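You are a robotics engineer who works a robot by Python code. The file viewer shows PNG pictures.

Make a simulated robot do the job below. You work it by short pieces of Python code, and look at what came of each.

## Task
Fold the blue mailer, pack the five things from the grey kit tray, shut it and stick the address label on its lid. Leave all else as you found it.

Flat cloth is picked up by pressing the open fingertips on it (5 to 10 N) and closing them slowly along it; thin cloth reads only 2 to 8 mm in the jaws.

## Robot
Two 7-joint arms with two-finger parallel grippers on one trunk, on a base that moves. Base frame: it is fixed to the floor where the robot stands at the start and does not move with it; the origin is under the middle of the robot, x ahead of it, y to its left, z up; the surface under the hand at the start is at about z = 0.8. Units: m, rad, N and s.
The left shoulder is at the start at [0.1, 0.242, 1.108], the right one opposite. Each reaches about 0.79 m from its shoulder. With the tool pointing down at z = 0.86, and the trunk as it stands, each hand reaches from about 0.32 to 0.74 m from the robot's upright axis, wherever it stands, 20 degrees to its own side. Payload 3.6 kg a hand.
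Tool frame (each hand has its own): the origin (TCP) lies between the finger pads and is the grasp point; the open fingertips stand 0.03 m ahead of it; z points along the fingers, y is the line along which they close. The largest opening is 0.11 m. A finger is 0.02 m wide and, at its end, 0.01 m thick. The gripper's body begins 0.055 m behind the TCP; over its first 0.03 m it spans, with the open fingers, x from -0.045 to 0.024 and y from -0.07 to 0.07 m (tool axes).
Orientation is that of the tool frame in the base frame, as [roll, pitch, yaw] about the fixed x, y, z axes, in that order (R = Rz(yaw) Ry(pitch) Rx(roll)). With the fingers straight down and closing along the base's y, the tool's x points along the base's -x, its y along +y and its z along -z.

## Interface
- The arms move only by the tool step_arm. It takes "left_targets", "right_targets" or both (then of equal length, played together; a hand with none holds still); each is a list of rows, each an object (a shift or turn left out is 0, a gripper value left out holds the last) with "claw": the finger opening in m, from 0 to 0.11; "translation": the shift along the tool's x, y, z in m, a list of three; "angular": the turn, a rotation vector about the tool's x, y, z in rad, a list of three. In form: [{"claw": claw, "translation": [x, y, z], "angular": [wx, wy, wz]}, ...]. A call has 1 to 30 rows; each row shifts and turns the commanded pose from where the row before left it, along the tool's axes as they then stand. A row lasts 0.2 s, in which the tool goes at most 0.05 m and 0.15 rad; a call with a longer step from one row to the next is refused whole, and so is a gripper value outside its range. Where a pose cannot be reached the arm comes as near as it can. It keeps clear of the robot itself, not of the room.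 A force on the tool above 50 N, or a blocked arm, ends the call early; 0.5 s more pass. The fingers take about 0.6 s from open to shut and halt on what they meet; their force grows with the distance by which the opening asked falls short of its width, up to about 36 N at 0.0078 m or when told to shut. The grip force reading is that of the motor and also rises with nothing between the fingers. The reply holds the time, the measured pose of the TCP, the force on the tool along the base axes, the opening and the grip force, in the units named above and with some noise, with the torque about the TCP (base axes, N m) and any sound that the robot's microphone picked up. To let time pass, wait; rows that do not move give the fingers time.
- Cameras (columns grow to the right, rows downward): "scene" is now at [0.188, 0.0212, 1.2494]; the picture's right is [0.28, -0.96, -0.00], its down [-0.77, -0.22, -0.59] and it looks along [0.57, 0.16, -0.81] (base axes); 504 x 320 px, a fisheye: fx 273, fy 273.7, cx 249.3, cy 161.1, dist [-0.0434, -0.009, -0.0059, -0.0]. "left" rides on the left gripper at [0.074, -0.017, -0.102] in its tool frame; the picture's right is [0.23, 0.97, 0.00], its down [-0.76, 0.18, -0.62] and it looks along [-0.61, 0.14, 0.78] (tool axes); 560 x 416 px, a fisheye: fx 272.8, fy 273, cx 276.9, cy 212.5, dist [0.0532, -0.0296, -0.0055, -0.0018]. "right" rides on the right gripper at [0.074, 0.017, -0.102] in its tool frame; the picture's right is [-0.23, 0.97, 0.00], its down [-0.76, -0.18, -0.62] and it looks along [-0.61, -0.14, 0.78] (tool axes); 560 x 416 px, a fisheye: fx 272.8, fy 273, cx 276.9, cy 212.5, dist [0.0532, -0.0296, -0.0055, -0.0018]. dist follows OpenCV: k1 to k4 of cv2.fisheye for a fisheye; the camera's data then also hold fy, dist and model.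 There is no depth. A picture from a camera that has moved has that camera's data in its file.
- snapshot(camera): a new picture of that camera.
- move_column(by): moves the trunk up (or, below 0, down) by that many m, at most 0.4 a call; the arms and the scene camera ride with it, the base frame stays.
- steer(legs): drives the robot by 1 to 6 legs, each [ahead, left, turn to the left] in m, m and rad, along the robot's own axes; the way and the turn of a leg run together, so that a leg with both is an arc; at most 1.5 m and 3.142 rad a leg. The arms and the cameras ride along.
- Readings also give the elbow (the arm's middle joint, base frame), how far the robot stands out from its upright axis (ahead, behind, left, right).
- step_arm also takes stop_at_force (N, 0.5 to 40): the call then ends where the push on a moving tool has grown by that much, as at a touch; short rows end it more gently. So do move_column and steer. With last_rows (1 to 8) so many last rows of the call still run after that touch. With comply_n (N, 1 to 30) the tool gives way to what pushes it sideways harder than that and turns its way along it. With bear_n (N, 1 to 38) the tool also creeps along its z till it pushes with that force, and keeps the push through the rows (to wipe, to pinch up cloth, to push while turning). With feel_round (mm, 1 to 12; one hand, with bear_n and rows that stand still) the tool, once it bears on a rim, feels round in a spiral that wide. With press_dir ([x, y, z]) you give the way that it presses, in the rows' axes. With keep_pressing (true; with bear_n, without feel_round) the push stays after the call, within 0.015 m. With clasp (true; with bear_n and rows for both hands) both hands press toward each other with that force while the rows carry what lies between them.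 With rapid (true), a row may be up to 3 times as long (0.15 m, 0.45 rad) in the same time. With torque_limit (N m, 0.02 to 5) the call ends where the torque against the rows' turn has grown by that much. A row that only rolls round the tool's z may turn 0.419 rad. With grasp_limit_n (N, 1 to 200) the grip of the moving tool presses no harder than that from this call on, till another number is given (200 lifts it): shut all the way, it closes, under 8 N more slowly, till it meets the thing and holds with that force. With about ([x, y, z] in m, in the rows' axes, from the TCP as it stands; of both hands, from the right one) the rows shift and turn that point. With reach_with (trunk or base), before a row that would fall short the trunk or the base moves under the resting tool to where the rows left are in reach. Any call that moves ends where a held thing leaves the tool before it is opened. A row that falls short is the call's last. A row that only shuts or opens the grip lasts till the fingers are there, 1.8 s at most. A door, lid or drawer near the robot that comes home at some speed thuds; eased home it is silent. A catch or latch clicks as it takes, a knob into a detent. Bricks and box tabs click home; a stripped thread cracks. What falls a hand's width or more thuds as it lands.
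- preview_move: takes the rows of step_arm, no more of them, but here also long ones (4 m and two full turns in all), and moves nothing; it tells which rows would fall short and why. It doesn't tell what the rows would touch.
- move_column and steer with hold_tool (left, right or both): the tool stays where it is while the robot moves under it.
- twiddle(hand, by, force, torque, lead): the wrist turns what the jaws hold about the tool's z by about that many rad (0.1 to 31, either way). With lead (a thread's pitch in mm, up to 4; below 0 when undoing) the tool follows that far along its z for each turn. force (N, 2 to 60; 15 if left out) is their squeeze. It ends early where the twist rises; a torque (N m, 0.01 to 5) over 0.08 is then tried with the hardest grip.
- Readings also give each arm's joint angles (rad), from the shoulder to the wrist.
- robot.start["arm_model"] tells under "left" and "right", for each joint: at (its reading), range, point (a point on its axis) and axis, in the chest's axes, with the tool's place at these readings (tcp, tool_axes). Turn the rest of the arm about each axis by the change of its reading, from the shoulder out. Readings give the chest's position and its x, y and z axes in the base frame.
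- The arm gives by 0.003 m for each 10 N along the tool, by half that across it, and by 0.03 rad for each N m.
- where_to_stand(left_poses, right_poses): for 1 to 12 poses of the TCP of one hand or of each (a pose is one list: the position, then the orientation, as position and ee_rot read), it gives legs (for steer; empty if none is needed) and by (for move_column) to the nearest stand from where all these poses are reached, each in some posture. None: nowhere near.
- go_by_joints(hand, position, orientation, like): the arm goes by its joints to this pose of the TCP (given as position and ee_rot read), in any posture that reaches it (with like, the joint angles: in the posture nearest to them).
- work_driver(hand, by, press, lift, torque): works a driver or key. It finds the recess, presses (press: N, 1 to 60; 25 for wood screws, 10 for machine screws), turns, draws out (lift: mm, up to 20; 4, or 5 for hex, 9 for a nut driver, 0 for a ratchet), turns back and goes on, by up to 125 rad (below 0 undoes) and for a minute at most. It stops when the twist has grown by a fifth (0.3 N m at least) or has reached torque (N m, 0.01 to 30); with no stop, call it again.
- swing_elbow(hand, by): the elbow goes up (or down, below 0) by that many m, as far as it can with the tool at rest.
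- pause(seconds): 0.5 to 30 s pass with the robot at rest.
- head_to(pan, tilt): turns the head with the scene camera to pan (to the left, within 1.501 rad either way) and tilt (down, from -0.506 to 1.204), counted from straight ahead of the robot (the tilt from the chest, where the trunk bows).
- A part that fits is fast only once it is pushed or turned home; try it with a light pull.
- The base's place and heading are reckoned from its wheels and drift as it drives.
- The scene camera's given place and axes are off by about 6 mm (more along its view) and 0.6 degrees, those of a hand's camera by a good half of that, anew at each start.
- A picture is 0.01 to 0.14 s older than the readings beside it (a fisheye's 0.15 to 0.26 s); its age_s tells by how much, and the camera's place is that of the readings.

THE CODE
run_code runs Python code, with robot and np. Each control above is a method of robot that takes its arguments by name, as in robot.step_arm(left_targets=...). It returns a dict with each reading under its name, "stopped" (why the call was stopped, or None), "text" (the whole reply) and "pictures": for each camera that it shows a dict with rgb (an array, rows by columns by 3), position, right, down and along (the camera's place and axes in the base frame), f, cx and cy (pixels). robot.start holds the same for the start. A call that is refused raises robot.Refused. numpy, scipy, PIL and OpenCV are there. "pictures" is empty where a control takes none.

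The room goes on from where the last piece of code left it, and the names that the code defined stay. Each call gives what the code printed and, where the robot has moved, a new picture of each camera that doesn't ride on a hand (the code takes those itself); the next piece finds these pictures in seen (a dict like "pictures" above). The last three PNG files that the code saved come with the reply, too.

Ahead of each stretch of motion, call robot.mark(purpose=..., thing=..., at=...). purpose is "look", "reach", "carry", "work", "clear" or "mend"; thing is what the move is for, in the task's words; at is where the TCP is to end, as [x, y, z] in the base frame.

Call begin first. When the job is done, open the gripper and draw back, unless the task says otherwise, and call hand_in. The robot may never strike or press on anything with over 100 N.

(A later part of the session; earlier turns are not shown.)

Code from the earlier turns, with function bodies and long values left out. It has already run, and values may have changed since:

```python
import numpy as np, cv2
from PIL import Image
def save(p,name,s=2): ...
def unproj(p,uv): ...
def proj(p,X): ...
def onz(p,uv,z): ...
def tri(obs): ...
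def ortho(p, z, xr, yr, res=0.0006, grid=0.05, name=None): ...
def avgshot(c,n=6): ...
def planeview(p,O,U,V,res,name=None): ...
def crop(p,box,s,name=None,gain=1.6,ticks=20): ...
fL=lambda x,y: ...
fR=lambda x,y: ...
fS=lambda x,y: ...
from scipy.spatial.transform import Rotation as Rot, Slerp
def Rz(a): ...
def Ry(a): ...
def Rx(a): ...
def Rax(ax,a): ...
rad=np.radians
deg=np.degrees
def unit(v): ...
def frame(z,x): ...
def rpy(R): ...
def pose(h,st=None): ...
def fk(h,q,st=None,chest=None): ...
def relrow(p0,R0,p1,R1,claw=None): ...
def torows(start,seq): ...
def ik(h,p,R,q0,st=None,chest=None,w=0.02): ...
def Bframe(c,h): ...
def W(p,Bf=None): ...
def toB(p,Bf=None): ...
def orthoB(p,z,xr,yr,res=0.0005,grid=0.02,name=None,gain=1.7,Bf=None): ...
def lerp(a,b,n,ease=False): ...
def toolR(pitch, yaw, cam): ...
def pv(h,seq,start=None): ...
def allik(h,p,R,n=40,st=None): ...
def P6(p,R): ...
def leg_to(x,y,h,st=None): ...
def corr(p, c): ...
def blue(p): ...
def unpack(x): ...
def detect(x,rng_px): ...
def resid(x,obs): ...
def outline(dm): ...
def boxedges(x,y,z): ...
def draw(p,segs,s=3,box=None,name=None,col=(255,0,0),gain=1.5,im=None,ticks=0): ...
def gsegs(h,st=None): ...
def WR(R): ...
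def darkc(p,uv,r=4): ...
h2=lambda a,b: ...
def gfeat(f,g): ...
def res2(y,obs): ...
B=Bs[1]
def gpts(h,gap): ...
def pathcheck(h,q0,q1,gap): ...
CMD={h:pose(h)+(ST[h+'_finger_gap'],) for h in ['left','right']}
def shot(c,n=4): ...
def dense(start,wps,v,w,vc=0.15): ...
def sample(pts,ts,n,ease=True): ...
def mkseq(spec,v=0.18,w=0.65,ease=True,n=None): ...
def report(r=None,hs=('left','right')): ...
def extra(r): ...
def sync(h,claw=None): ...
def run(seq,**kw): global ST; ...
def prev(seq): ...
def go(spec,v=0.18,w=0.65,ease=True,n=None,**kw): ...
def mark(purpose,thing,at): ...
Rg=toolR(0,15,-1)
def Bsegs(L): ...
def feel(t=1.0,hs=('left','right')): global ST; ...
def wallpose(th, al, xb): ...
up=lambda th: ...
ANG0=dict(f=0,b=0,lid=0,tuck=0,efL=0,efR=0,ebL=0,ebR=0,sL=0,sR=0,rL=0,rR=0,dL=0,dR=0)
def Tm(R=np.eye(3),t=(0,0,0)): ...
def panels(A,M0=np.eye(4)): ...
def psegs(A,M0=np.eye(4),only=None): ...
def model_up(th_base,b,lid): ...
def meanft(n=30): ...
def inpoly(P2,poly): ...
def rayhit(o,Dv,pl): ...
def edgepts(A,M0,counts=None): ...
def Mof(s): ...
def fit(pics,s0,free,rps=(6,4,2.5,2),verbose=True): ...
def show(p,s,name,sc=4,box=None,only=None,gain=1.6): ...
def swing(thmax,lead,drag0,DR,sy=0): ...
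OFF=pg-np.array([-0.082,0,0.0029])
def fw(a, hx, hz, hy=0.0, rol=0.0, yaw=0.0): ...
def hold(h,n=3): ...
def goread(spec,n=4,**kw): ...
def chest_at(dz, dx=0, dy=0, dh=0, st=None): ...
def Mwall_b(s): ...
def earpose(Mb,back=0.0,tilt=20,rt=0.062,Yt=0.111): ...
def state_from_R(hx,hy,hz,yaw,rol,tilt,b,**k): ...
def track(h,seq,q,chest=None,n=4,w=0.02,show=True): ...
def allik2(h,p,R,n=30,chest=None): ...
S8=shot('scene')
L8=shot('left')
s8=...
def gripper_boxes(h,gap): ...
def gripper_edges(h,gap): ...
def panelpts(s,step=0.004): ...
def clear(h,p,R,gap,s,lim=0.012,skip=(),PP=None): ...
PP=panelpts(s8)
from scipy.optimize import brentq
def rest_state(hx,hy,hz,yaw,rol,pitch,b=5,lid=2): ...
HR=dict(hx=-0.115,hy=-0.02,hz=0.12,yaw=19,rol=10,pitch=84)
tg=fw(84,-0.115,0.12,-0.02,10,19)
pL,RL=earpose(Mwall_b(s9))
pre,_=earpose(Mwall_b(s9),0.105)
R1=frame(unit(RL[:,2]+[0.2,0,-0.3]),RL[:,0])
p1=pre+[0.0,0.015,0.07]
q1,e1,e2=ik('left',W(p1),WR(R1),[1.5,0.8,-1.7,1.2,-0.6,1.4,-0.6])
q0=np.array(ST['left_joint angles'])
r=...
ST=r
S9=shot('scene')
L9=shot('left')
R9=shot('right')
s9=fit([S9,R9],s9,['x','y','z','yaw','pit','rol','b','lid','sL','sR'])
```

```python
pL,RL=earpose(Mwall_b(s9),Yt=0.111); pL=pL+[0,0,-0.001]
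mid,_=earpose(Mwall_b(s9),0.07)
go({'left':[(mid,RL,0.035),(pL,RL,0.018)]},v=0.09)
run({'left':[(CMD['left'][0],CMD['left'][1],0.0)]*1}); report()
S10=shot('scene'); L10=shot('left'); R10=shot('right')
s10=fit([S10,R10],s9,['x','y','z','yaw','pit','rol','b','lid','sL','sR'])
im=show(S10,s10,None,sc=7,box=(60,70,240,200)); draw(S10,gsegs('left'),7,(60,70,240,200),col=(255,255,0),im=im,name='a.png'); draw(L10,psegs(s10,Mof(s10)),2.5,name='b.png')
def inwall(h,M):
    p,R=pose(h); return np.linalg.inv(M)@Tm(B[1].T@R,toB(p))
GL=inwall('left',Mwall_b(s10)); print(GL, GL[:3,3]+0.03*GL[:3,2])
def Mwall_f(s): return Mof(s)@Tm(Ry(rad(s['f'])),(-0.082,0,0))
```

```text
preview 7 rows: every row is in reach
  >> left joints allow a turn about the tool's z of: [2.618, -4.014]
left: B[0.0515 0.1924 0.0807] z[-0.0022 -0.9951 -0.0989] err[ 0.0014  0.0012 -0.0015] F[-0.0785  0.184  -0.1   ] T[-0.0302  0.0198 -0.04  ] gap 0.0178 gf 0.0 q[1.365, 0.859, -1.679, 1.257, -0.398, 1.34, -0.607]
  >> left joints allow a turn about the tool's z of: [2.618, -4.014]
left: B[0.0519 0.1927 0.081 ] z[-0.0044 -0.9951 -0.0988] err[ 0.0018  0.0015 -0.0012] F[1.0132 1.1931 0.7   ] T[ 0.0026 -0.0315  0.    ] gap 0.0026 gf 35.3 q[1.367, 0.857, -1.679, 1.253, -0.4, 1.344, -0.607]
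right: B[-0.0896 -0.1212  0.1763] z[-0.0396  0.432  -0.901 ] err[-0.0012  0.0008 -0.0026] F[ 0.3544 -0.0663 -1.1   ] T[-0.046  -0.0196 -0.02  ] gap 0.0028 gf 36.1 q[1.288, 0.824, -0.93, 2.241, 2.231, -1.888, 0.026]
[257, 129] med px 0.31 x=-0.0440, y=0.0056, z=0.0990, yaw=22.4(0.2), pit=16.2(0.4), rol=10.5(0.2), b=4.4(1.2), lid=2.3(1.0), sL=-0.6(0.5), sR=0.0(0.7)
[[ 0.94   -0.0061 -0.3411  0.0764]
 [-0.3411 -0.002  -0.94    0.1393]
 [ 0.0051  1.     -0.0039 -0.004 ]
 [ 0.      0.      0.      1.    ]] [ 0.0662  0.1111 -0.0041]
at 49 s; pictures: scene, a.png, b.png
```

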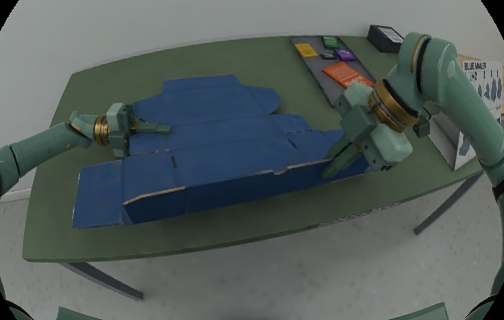

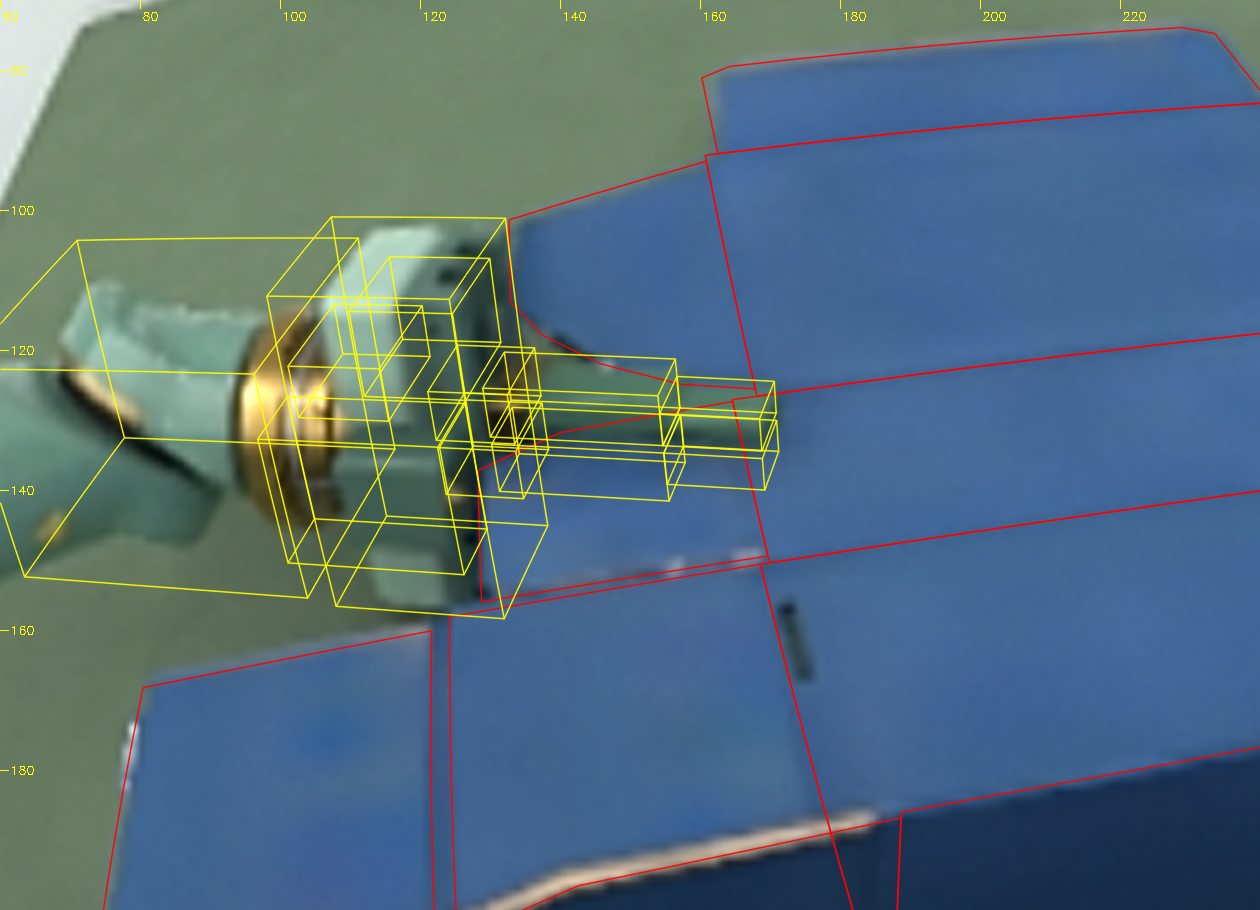

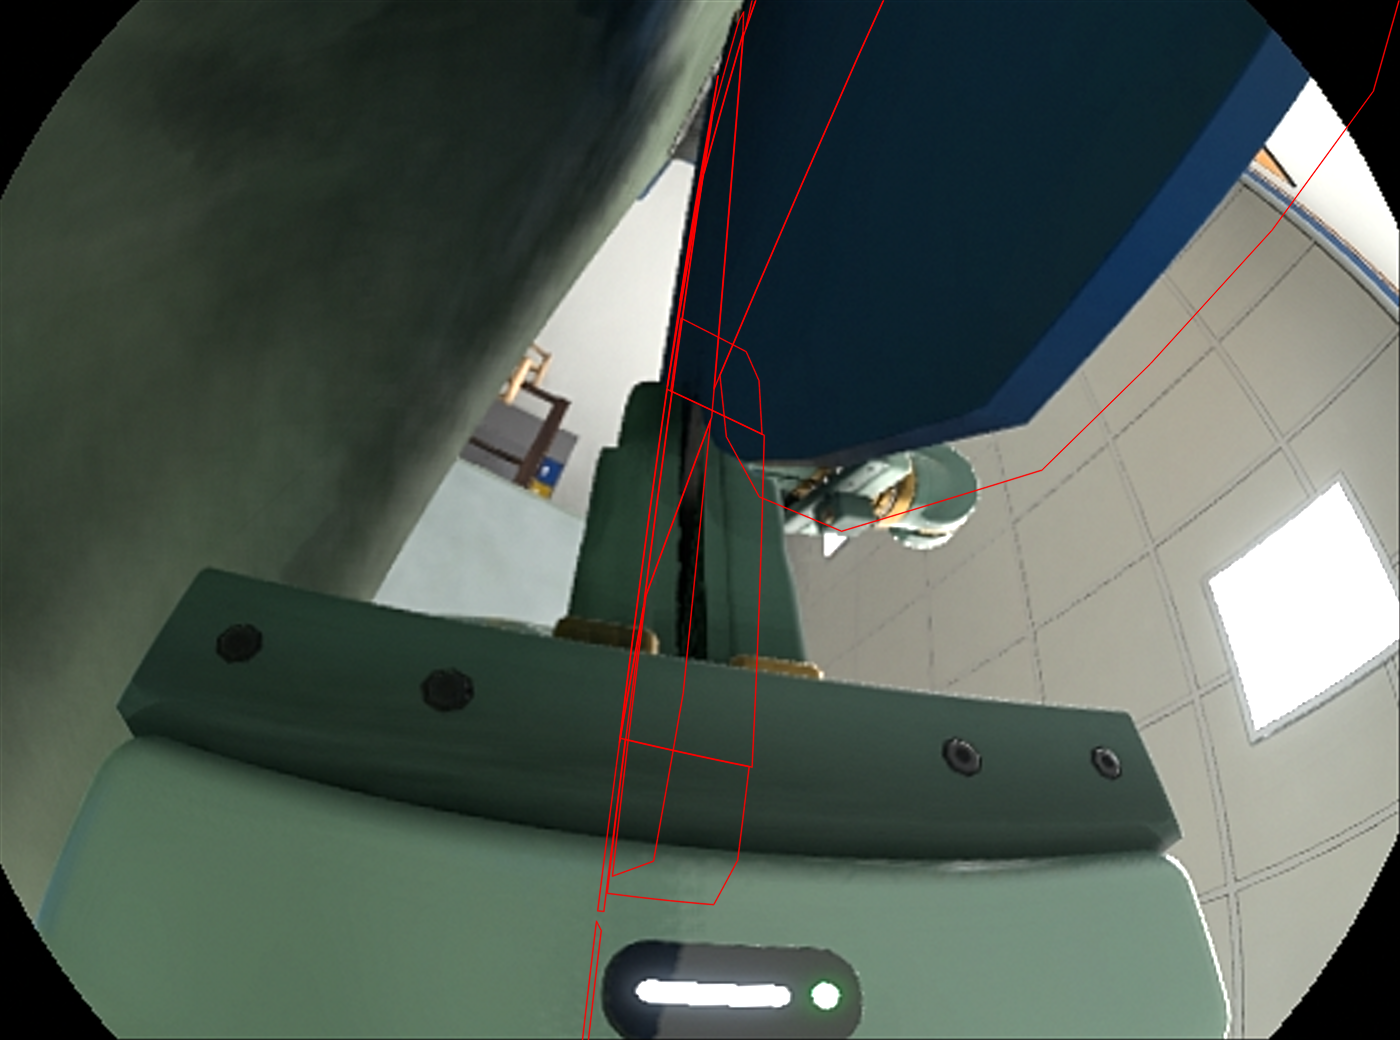

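```python
def Tof(h): p,R=pose(h); return Tm(B[1].T@R,toB(p))
TR=Tof('right'); Rr=TR[:3,:3]@Rg.T; hf=TR[:3,3]-Rr@OFF; ay=Rr[:,1]
TL_=Tof('left'); nL=TL_[:3,1]
Rb0=Rz(rad(19))@Rx(rad(10)); Rb0=Rot.align_vectors([ay],[Rb0[:,1]])[0].as_matrix()@Rb0
tl=brentq(lambda t:(hf+Rb0@Ry(rad(t))@[0.164,0.13,0]-TL_[:3,3])@nL,0,40); print('front hinge',hf,'tilt',tl,'hinge axis vs left plane (deg)',deg(np.arcsin(ay@nL)))
Mb0=Tm(Rb0@Ry(rad(tl)),hf)@Tm(t=(0.164,0,0)); nb=Mb0[:3,:3].T@nL; be=deg(np.arctan2(-nb[0],nb[2])); Mb0=Mb0@Tm(Ry(-rad(be))); GL=np.linalg.inv(Mb0)@TL_; print('b',be); print(GL,GL[:3,3]+0.03*GL[:3,2])
def both(hx,hy,hz,yaw,rol,tilt,b,pitch):
    s=state_from_R(hx,hy,hz,yaw,rol,tilt,b,f=pitch-tilt); M=Mwall_b(s)@GL
    return (M[:3,3],M[:3,:3]),fw(pitch,hx,hz,hy,rol,yaw),s
K=np.array([[hf[0],hf[1],hf[2],19,10,tl,be,84],[-0.11,-0.015,0.08,13,6,10,30,82],[-0.10,-0.007,0.038,5,2,5,55,80],[-0.095,0,0.013,-2,0,1.5,80,79],[-0.093,0,0.006,-5,0,0.3,108,79]])
from scipy.interpolate import PchipInterpolator
tt=np.linspace(0,4,17)[1:]; KK=PchipInterpolator(np.arange(5),K)(tt)
KK=np.vstack([KK,np.linspace(K[-1],[-0.093,0,0.005,-5,0,0,90,90],5)[1:]])
path=[both(*k) for k in KK]
for i in range(0,len(path),2):
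    l,r_,s=path[i]; PP=panelpts(s); print(i,round(s['b']),clear('left',*l,0.003,s,0.015,skip=('ebL','b','dL','lid'),PP=PP),clear('right',*r_,0.003,s,0.02,skip=('f','efR'),PP=PP), round(min(v[:,2].min() for v in PP.values()),4))
def seq2(path): return {'left':[(W(l[0]),WR(l[1]),0.0) for l,r_,s in path],'right':[(W(r_[0]),WR(r_[1]),0.0) for l,r_,s in path]}
sq=seq2(path); print(max(np.linalg.norm(x['angular']) for h in sq for x in torows(CMD[h][:2],sq[h]))); prev(sq)
```

```text
front hinge [-0.1157 -0.0191  0.1174] tilt 16.547518584492213 hinge axis vs left plane (deg) -0.07900048764830496
b 4.771032023517904
[[ 0.9441 -0.     -0.3296  0.0709]
 [-0.3296 -0.0014 -0.9441  0.1384]
 [-0.0005  1.     -0.0013  0.    ]
 [ 0.      0.      0.      1.    ]] [ 0.0611  0.1101 -0.    ]
0 11 [] [] 0.0228
2 24 [] [] 0.0228
4 36 [] [] 0.0205
6 49 [] [] 0.016
8 61 [] [] 0.0126
10 74 [] [] 0.0102
12 87 [] [] 0.0073
14 101 [] [] 0.0054
16 104 [] [] 0.0051
18 94 [] [] 0.005
0.14709635902037382
preview 20 rows: every row is in reach
at 49 s; pictures: scene
```

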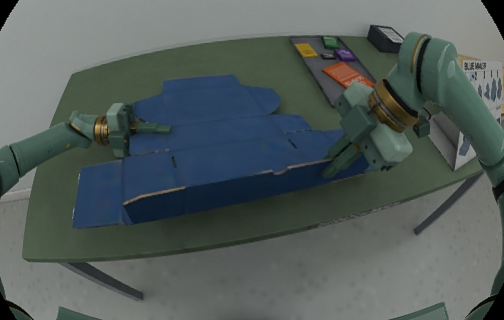

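```python
tt=np.linspace(0,4,21)[1:]; KK=PchipInterpolator(np.arange(5),K)(tt)
KK=np.vstack([KK,np.linspace(K[-1],[-0.093,0,0.005,-5,0,0,90,90],5)[1:]])
path=[both(*k) for k in KK]; sq=seq2(path)
mark('work','back wall of the blue mailer',path[-1][0][0])
run(sq); report()
S11=shot('scene'); L11=shot('left'); R11=shot('right')
s11=fit([S11,R11],path[-1][2],['x','y','z','yaw','lid','sL','sR'])
show(S11,s11,'a.png'); draw(R11,psegs(s11,Mof(s11)),2,name='b.png'); draw(L11,psegs(s11,Mof(s11)),2,name='c.png')
```

```text
>> left joints allow a turn about the tool's z of: [1.047, -5.585] | right joints allow a turn about the tool's z of: [2.443, -4.014]
left: B[0.0839 0.1233 0.0776] z[-0.086  -0.9409 -0.3275] err[ 0.0015 -0.0002  0.0017] F[-1.1444 -1.1403 -0.5   ] T[ 0.0371  0.168  -0.05  ] gap 0.0026 gf 35.5 q[1.342, 0.656, -1.452, 1.162, -0.857, 1.283, -2.054]
right: B[-0.1018 -0.0929  0.0811] z[ 0.028   0.2614 -0.9648] err[-0.0006  0.     -0.0006] F[0.8414 0.5762 0.9   ] T[ 0.2332 -0.2919 -0.02  ] gap 0.0028 gf 36.0 q[1.189, 0.691, -1.175, 2.257, 1.848, -1.918, 0.571]
[215, 32] med px 0.5 x=-0.0121, y=-0.0041, z=0.0053, yaw=-5.3(0.1), lid=-1.6(0.5), sL=-1.2(0.5), sR=1.8(0.8)
at 55 s; pictures: scene, a.png, b.png, c.png
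```

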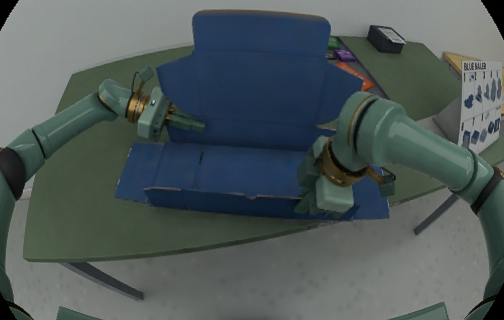

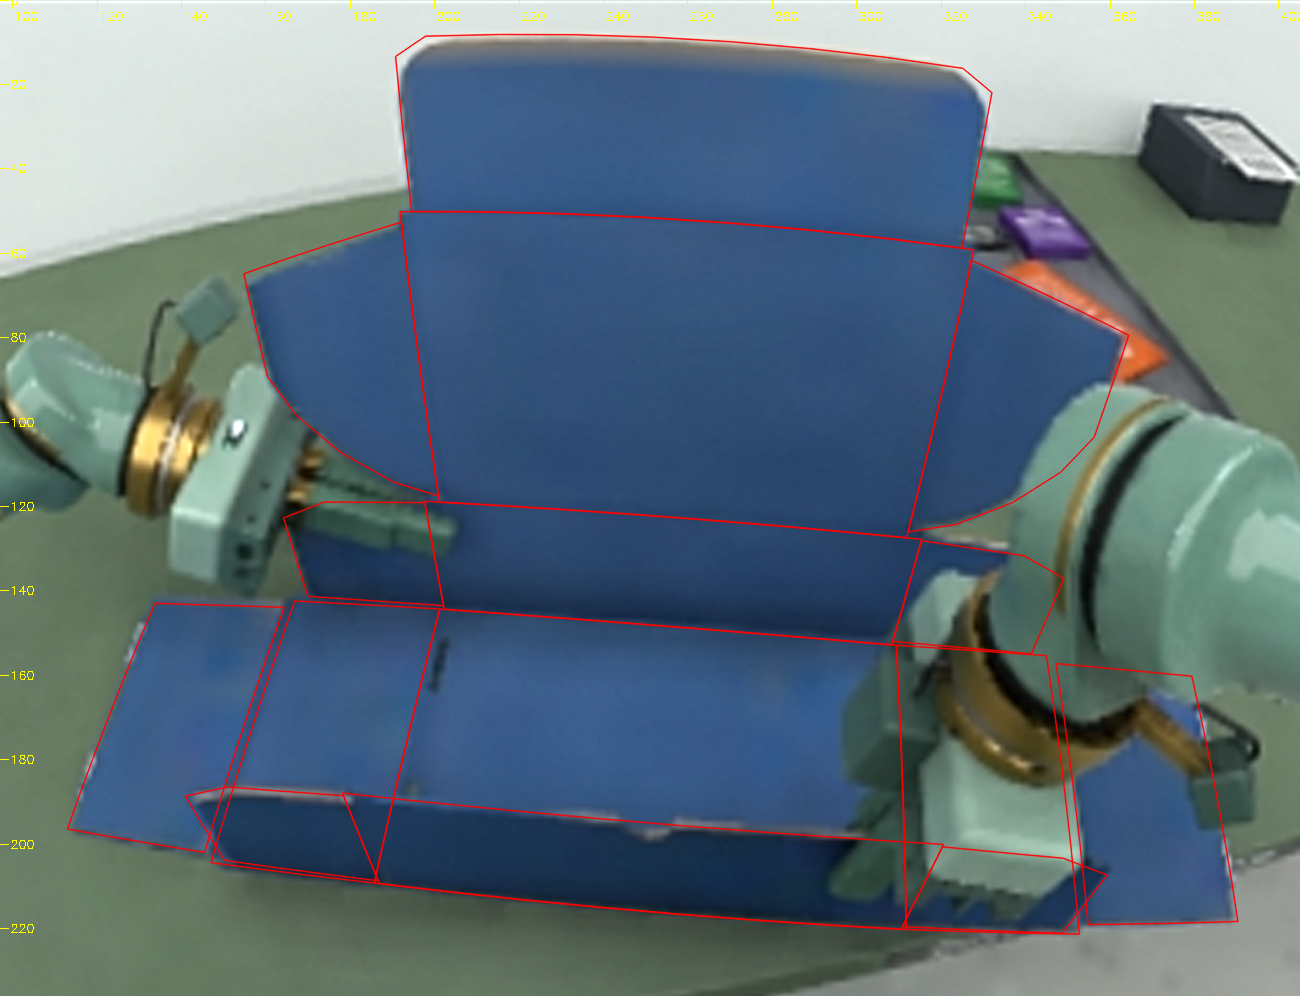

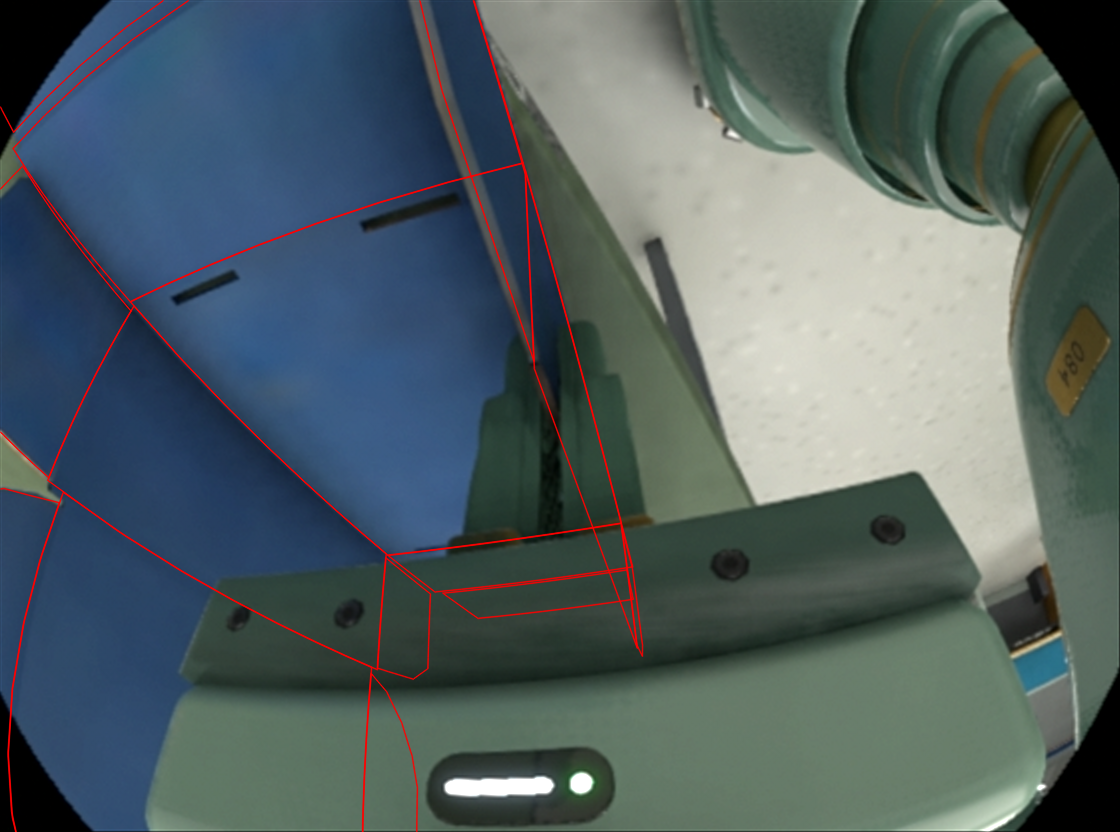

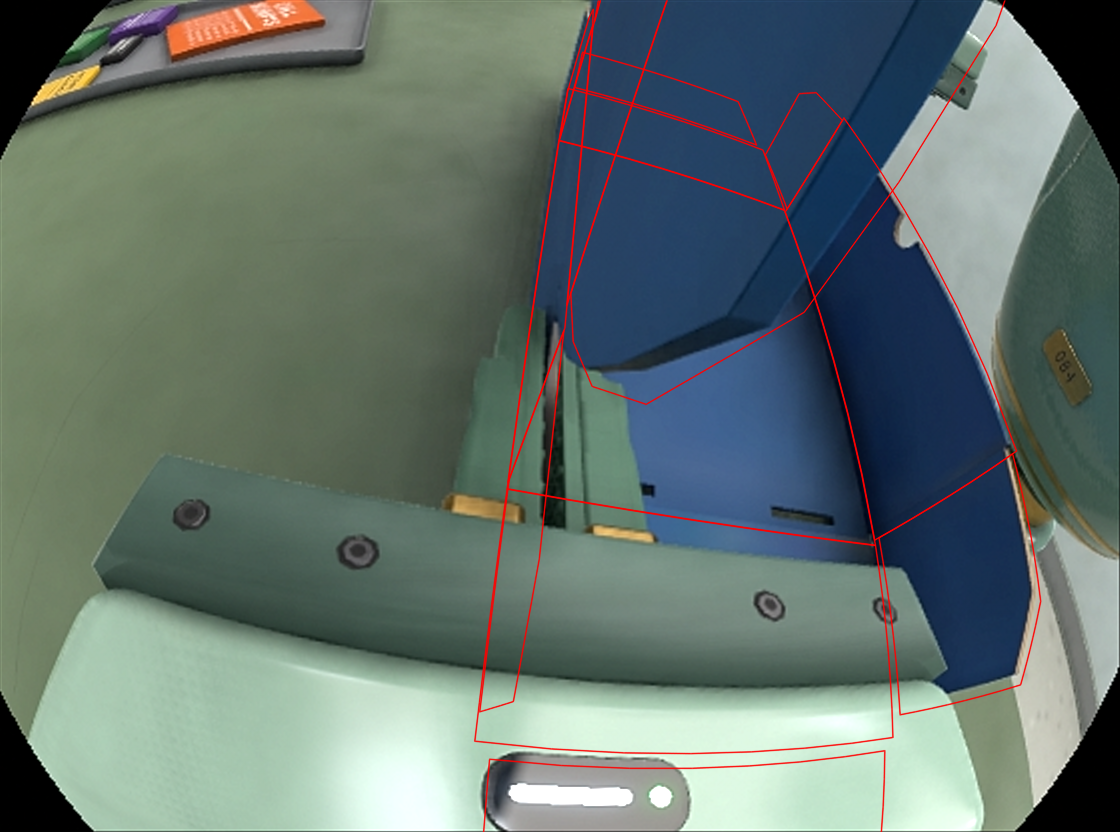

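```python
path=[both(*k) for k in np.linspace([-0.093,0,0.005,-5,0,0,90,90],[-0.093,0,0.0008,-5,0.3,0.3,90,107],5)[1:]]
l,r_,s=path[-1]; print(clear('right',*r_,0.05,s,0.03,skip=('f','efR')))
mark('work','front wall of the blue mailer',r_[0])
sq=seq2(path); sq={h:v+[v[-1]]*2 for h,v in sq.items()}; prev(sq); r=run(sq); report(); print(np.array(r['left_mean force'])@B[1],np.array(r['right_mean force'])@B[1])
```

```text
[]
preview 6 rows: every row is in reach
  >> left joints allow a turn about the tool's z of: [1.047, -5.585] | right joints allow a turn about the tool's z of: [3.491, -3.84]
left: B[0.0834 0.1228 0.0723] z[-0.0879 -0.9405 -0.3283] err[ 0.0007 -0.0004  0.0007] F[-1.8925 -0.9157  4.1   ] T[ 0.1028  0.2178 -0.02  ] gap 0.0026 gf 36.2 q[1.337, 0.648, -1.454, 1.141, -0.86, 1.293, -2.065]
right: B[-0.0784 -0.0943  0.077 ] z[-0.2588  0.2889 -0.9217] err[0.0005 0.001  0.0034] F[ 2.1143  0.1406 11.8   ] T[-0.0211 -0.0525 -0.06  ] gap 0.0028 gf 36.0 q[1.243, 0.642, -1.178, 1.955, 2.18, -1.93, 0.415]
[-0.5805 -0.7802  3.62  ] [ 1.9061  0.4758 12.11  ]
at 56 s; pictures: scene
```

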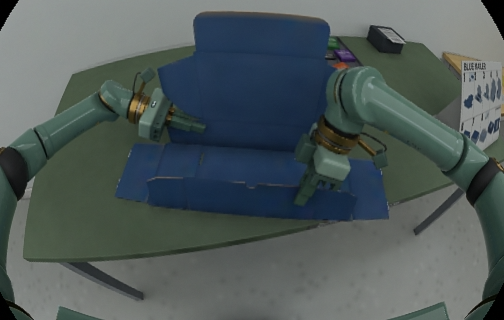

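```python
def boxM(s): return Tm(Rz(rad(s['yaw'])),(s['x'],s['y'],0.0025))
def inB(M,p,R=None,*rest):
    return (M[:3,:3]@np.array(p,float)+M[:3,3],None if R is None else M[:3,:3]@R)+tuple(rest)
sb=dict(ANG0,x=-0.0113,y=-0.0065,z=0.0025,yaw=-5.1,pit=0,rol=0,b=90,f=107); MB=boxM(sb)
Tn=np.linalg.inv(MB)@Tof('right'); cpt=Tn[:3,3]+Tn[:3,:3]@[0.008,0.0014,0.03]; print('contact now',cpt,np.hypot(cpt[0]+0.082,cpt[2]),deg(np.arctan2(cpt[2],-(cpt[0]+0.082))))
def pushf(al,pitch,g,r,y=cpt[1]):
    R=toolR(pitch,15,-1); c=np.array([-0.082,y,0])+Ry(rad(al))@[-r,0,-0.0014]
    return inB(MB,c-R@[0.008,g/2,0.03],R,g)
r0=np.hypot(cpt[0]+0.082,cpt[2])
fwd=[pushf(a,np.interp(a,[107,135],[107,90]),np.interp(a,[107,135],[0.008,0.05]),np.interp(a,[107,155],[r0-0.001,r0-0.004])) for a in np.arange(110,156,5)]
back=[pushf(a,90,0.05,np.interp(a,[80,110,155],[0.075,r0,r0-0.004])) for a in np.arange(150,79,-10)]
for w_,a in zip(fwd[::3],np.arange(110,156,15)): print(a,clear('right',*w_,dict(sb,f=a),0.008))
run({'right':[(CMD['right'][0],CMD['right'][1],0.008)]}); report()
go({'right':fwd},v=0.05,w=0.4); report(hs=['left'])
Sx=shot('scene',2); save(Sx,'a.png',3)
go({'right':back},v=0.08); report(hs=['left'])
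S12=shot('scene'); R12=shot('right'); L12=shot('left')
s12=fit([S12],dict(sb,f=85),['x','y','yaw','lid']); show(S12,s12,'b.png'); draw(L12,psegs(s12,Mof(s12)),2,name='c.png')
```

```text
contact now [-0.0695 -0.0932  0.0452] 0.04695146663569859 105.48253747046539
110 [('tip+', 'f', 0.0016), ('fing+', 'f', 0.0039)]
125 [('tip+', 'f', 0.0015)]
140 [('tip+', 'f', 0.0014)]
155 [('tip+', 'f', 0.0018)]
  >> right joints allow a turn about the tool's z of: [3.491, -4.014]
left: B[0.0838 0.1233 0.0727] z[-0.0838 -0.9398 -0.3312] err[0.001  0.0001 0.0011] F[0.1461 0.932  4.    ] T[0.0686 0.1706 0.1   ] gap 0.0026 gf 35.6 q[1.337, 0.649, -1.452, 1.143, -0.859, 1.29, -2.063]
right: B[-0.0783 -0.0944  0.0771] z[-0.2559  0.2887 -0.9226] err[0.0005 0.0009 0.0035] F[-1.7599 -0.2069  1.3   ] T[ 0.0065 -0.0407 -0.03  ] gap 0.0076 gf 1.4 q[1.243, 0.644, -1.178, 1.958, 2.176, -1.929, 0.417]
preview 7 rows: every row is in reach
  >> right joints allow a turn about the tool's z of: [2.618, -3.665]
right: B[-0.0402 -0.0947  0.0553] z[ 0.0099  0.2572 -0.9663] err[-0.0021  0.0029  0.0023] F[-5.6841  0.8376 10.3   ] T[ 0.0586  0.449  -0.05  ] gap 0.0507 gf 3.6 q[1.171, 0.63, -1.15, 1.988, 1.826, -1.871, 0.332]
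left: B[0.0842 0.1244 0.0734] z[-0.0732 -0.9416 -0.3285] err[0.0014 0.0013 0.0018] F[2.4579 1.3743 2.6   ] T[-0.1942  0.0476  0.3   ] gap 0.0023 gf 37.0 q[1.333, 0.651, -1.449, 1.147, -0.857, 1.278, -2.063]
preview 6 rows: every row is in reach
  >> right joints allow a turn about the tool's z of: [2.443, -4.014]
right: B[-0.0929 -0.0937  0.1061] z[ 0.0226  0.258  -0.9659] err[-0.0022 -0.0008 -0.0011] F[-1.3256  0.3044  1.3   ] T[-0.0262  0.0106 -0.01  ] gap 0.0497 gf 0.4 q[1.279, 0.688, -1.173, 2.239, 1.95, -1.939, 0.588]
left: B[0.0846 0.1239 0.073 ] z[-0.0804 -0.9411 -0.3285] err[0.0018 0.0008 0.0014] F[1.1295 0.1555 2.1   ] T[-0.3858  0.1399  0.21  ] gap 0.0023 gf 36.2 q[1.337, 0.653, -1.45, 1.154, -0.859, 1.279, -2.058]
[221] med px 0.24 x=-0.0057, y=-0.0100, yaw=-3.1(0.1), lid=4.3(0.2)
at 61 s; pictures: scene, a.png, b.png, c.png
```

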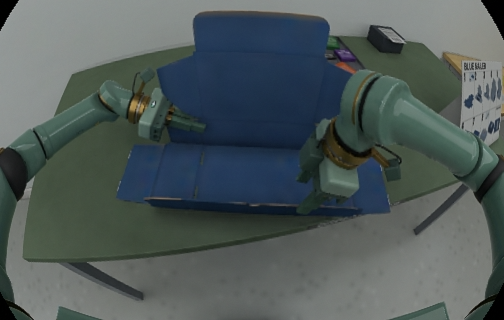

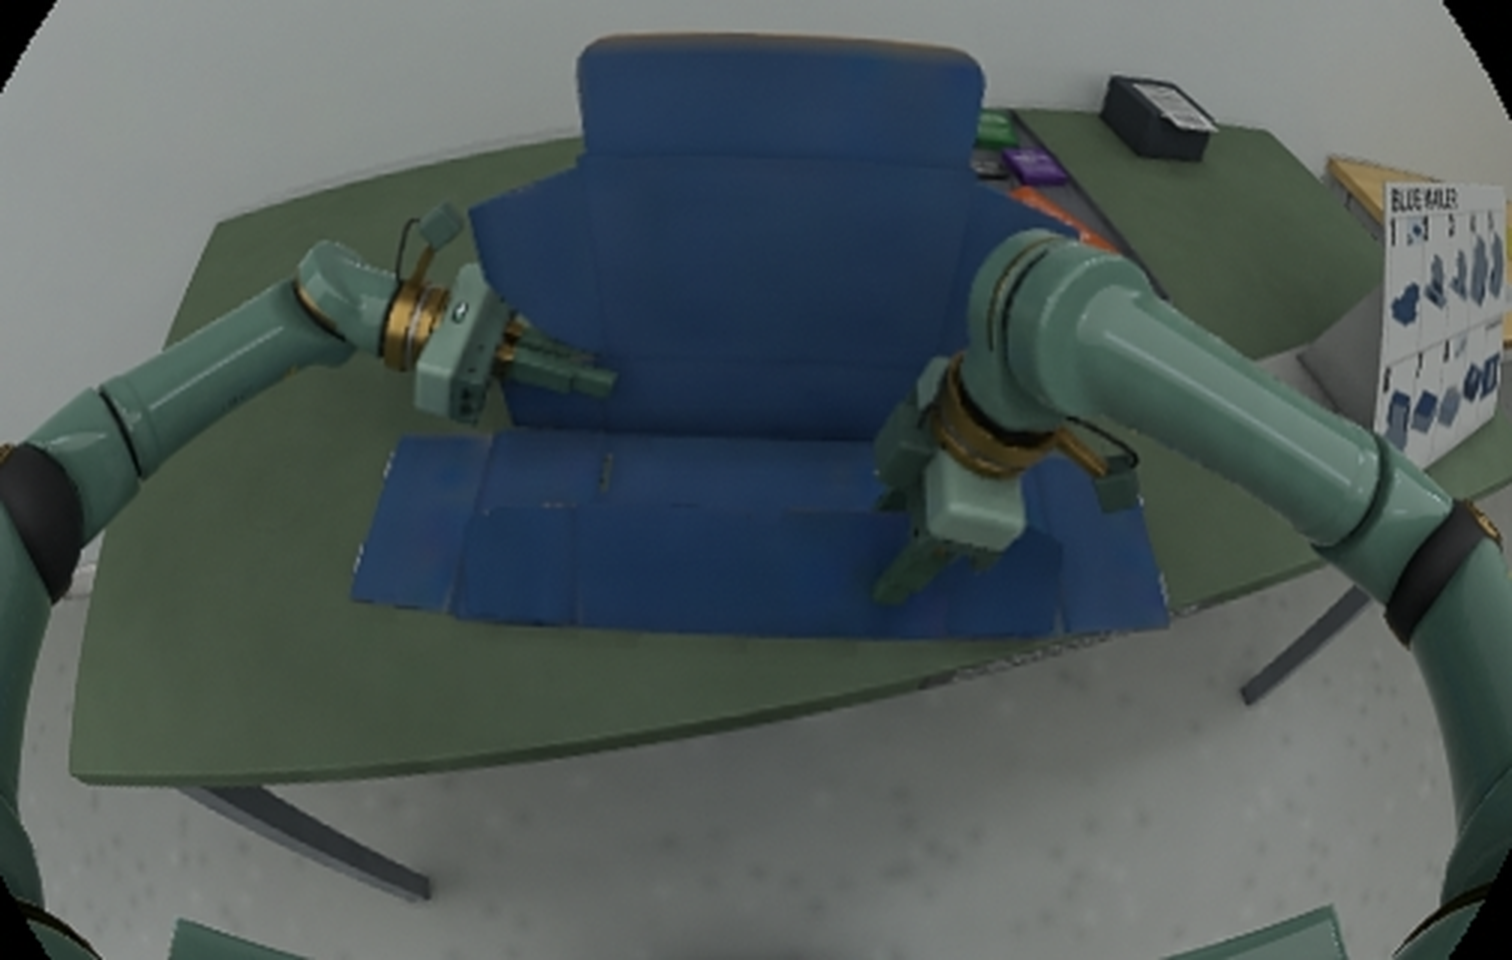

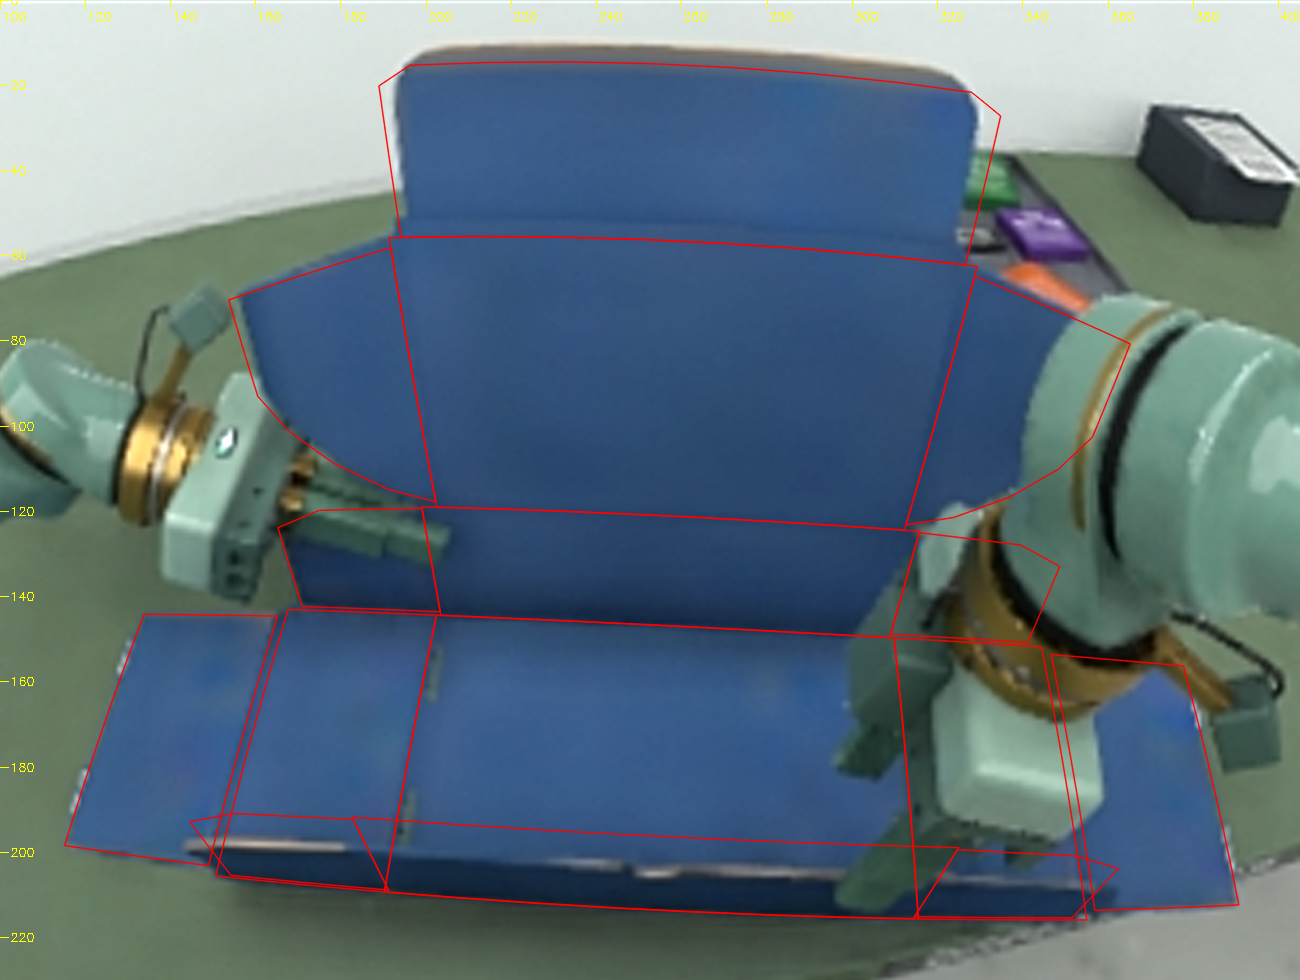

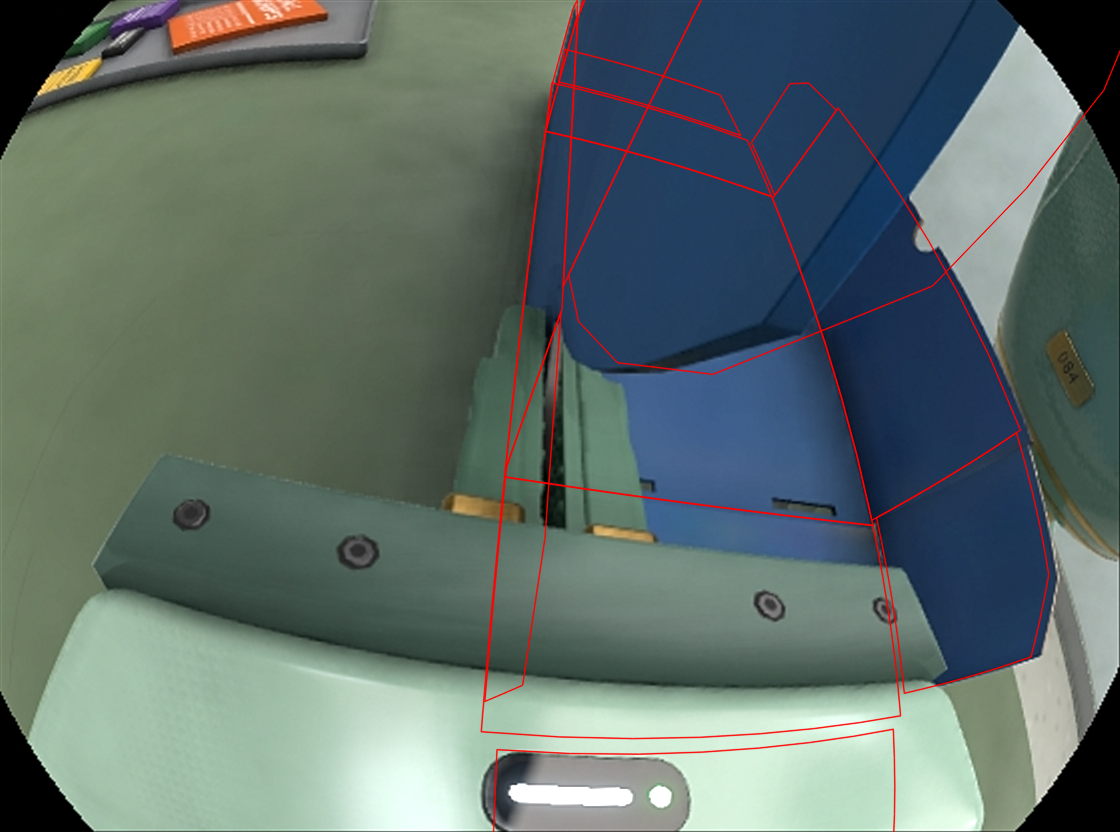

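```python
s12=fit([S12,R12,L12],dict(s12,f=76,lid=-1),['x','y','z','yaw','rol'])
a=draw(R12,psegs(dict(s12,f=75),Mof(s12),['f','efR','base']),2.5,name='a.png')
sx=fit([Sx],dict(s12,f=150,lid=-1),['x','y','yaw'])
im=draw(Sx,psegs(dict(sx,f=150),Mof(sx),['f','efR','efL','base']),5,(100,130,400,230)); im=draw(Sx,psegs(dict(sx,f=135),Mof(sx),['f']),5,(100,130,400,230),im=im,col=(255,255,0))
im2=draw(S12,psegs(dict(s12,f=75),Mof(s12),['f','efR','efL','base','b','ebL']),5,(100,110,400,230))
Image.fromarray(np.vstack([im,im2])).save('b.png')
print(inwall('left',Mwall_b(s12)))
```

```text
[216, 13, 97] med px 0.33 x=-0.0062, y=-0.0096, z=0.0020, yaw=-3.3(0.1), rol=-0.2(0.1)
[198] med px 0.19 x=-0.0022, y=-0.0095, yaw=-2.1(0.1)
[[ 0.9434  0.0085 -0.3314  0.0714]
 [-0.3316  0.025  -0.9431  0.1383]
 [ 0.0003  0.9997  0.0264 -0.001 ]
 [ 0.      0.      0.      1.    ]]
at 61 s; pictures: a.png, b.png
```

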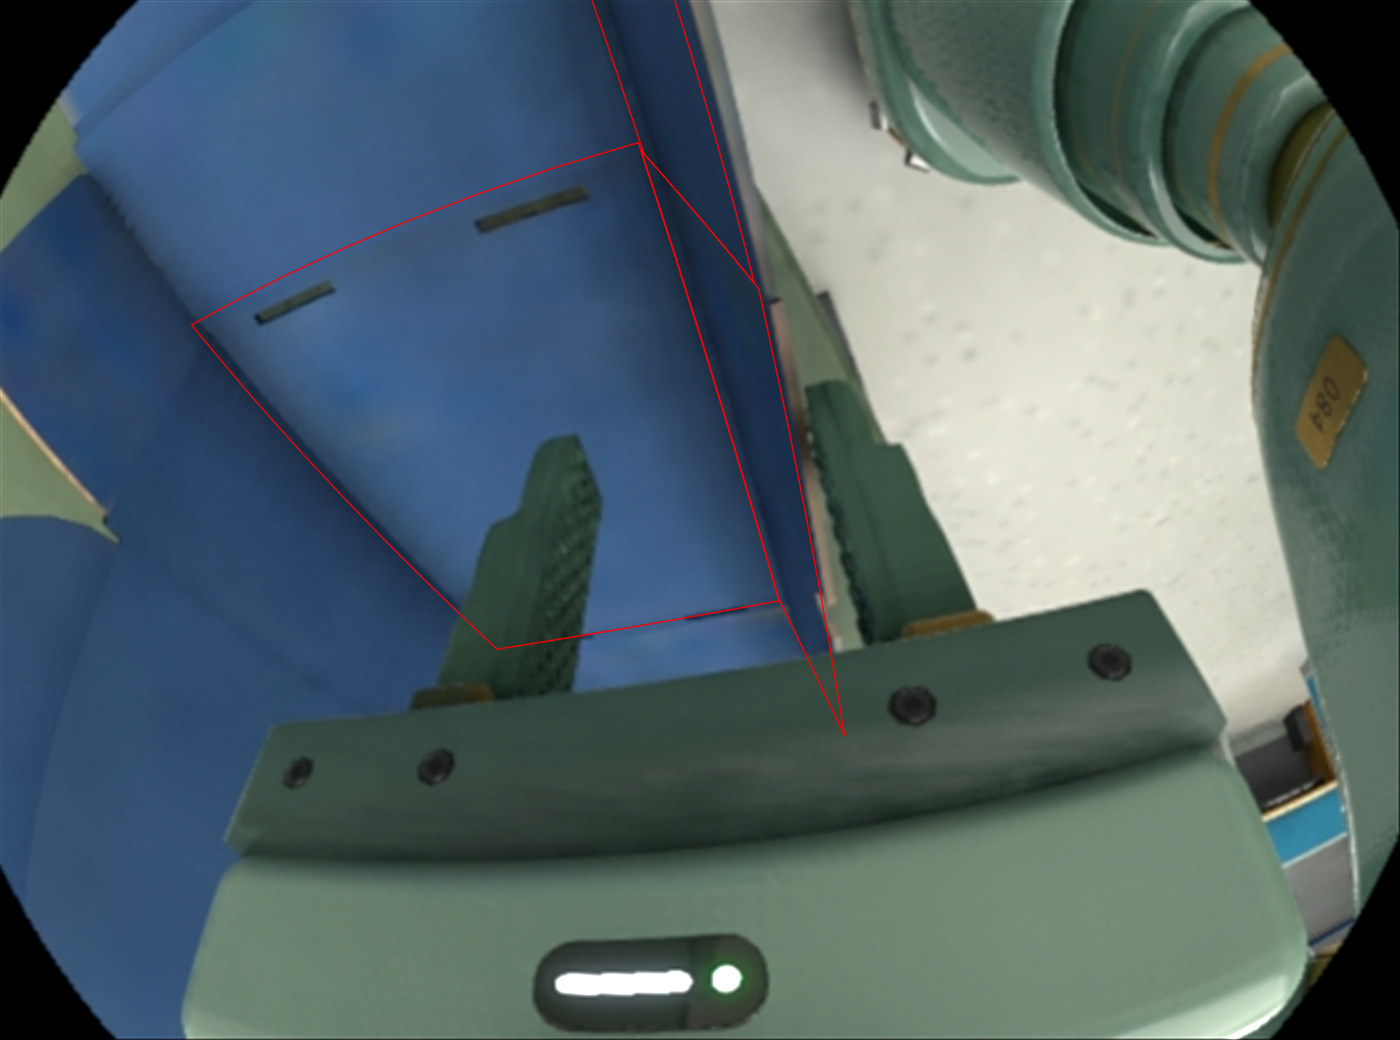

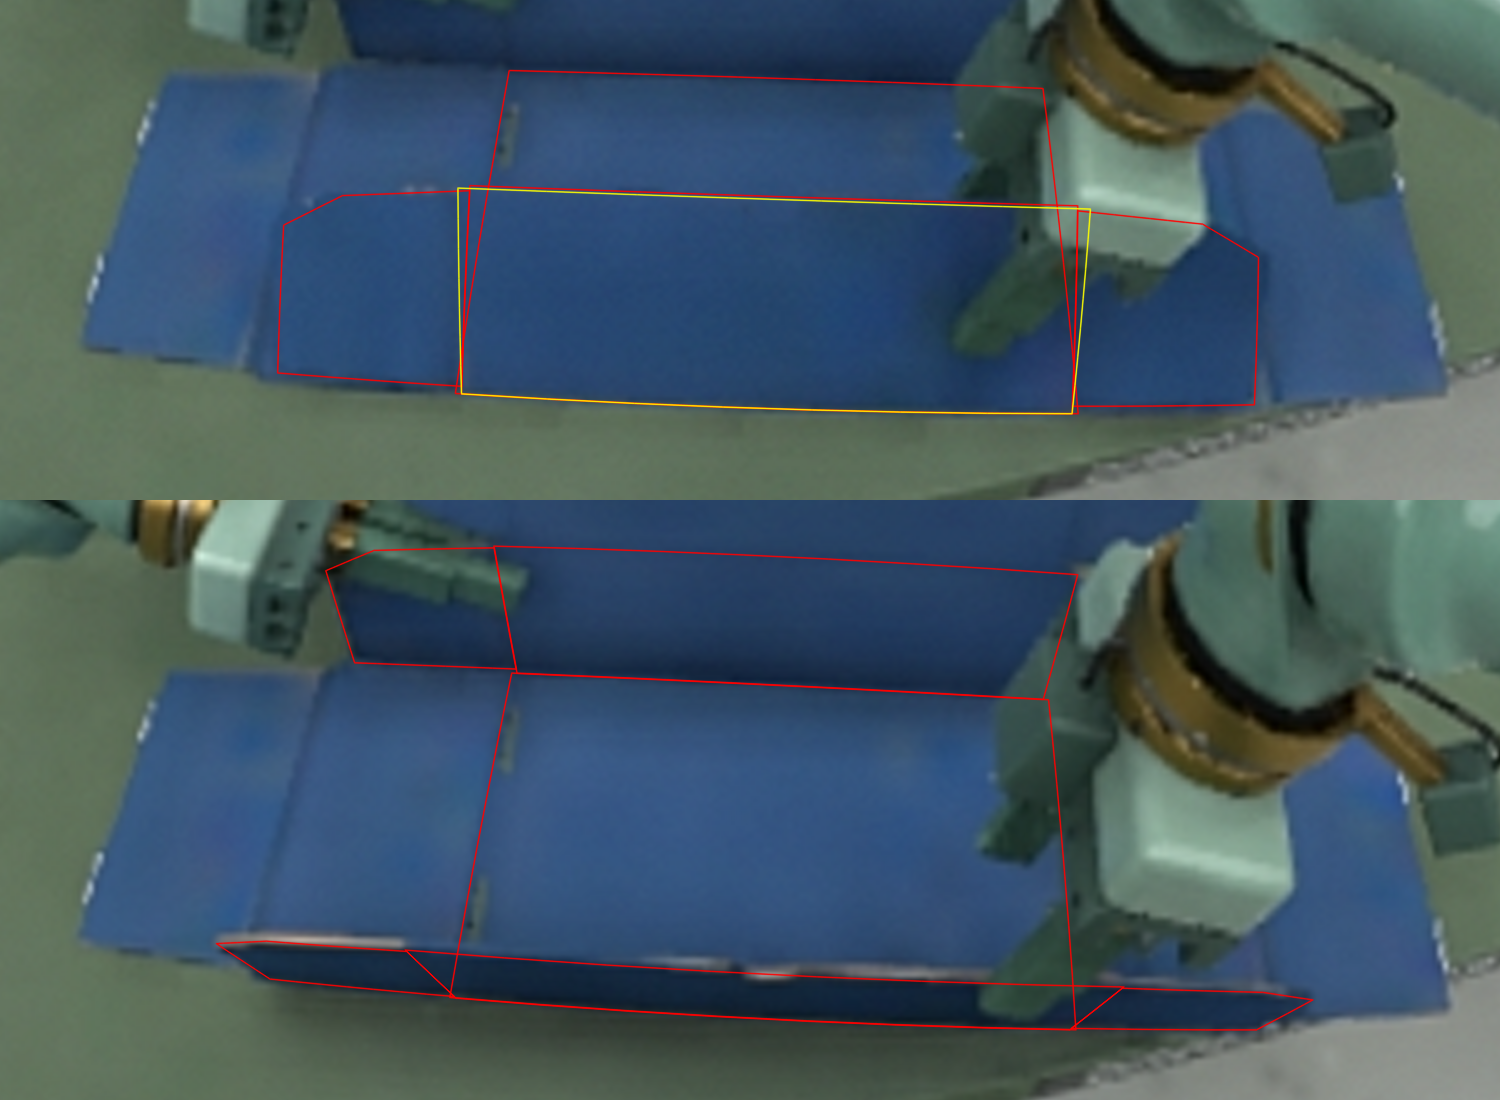

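```python
def meanF(h,r=None): return np.array((r or ST)[h+'_mean force'])@B[1]
r=run({'right':hold('right',4)}); print(meanF('right'),meanF('left')); report()
p,R=toB(CMD['right'][0]),B[1].T@CMD['right'][1]
r=goread({'right':[(p+[-0.016,0,-0.006],R,0.05)]},n=3,v=0.06); print(meanF('right'))
S13=shot('scene'); R13=shot('right'); L13=shot('left')
s13=fit([S13,R13,L13],dict(s12,f=68),['x','y','yaw','f'])
draw(R13,psegs(s13,Mof(s13),['f','efR','base']),2.5,name='a.png'); draw(L13,psegs(s13,Mof(s13),['f','efL','base']),2.5,name='b.png')
```

```text
>> right joints allow a turn about the tool's z of: [2.443, -4.014]
[-0.5056 -0.0634  0.14  ] [ 0.6359 -0.5224  4.19  ]
left: B[0.0846 0.1239 0.073 ] z[-0.0804 -0.9411 -0.3285] err[0.0018 0.0008 0.0014] F[ 0.4058 -0.6967  3.4   ] T[-0.0091  0.0722  0.18  ] gap 0.0023 gf 36.3 q[1.337, 0.653, -1.45, 1.154, -0.859, 1.279, -2.058]
right: B[-0.0928 -0.0938  0.106 ] z[ 0.0215  0.2571 -0.9661] err[-0.0021 -0.0008 -0.0012] F[-1.1417  0.3829  0.6   ] T[0.0289 0.0341 0.02  ] gap 0.0497 gf 0.6 q[1.279, 0.688, -1.173, 2.238, 1.951, -1.939, 0.586]
preview 2 rows: every row is in reach
  >> right joints allow a turn about the tool's z of: [2.443, -4.014]
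right: B[-0.1086 -0.0918  0.1018] z[ 0.0234  0.258  -0.9659] err[-0.0019  0.0011  0.0006] F[-0.2246 -0.748   1.1   ] T[0.0014 0.0223 0.    ] gap 0.0496 gf 0.0 q[1.267, 0.698, -1.192, 2.293, 1.927, -1.93, 0.63]
[-0.4291  0.1649 -0.1   ]
[164, 30, 101] med px 0.24 x=-0.0072, y=-0.0086, yaw=-3.6(0.1), f=67.8(0.2)
at 63 s; pictures: scene, a.png, b.png
```

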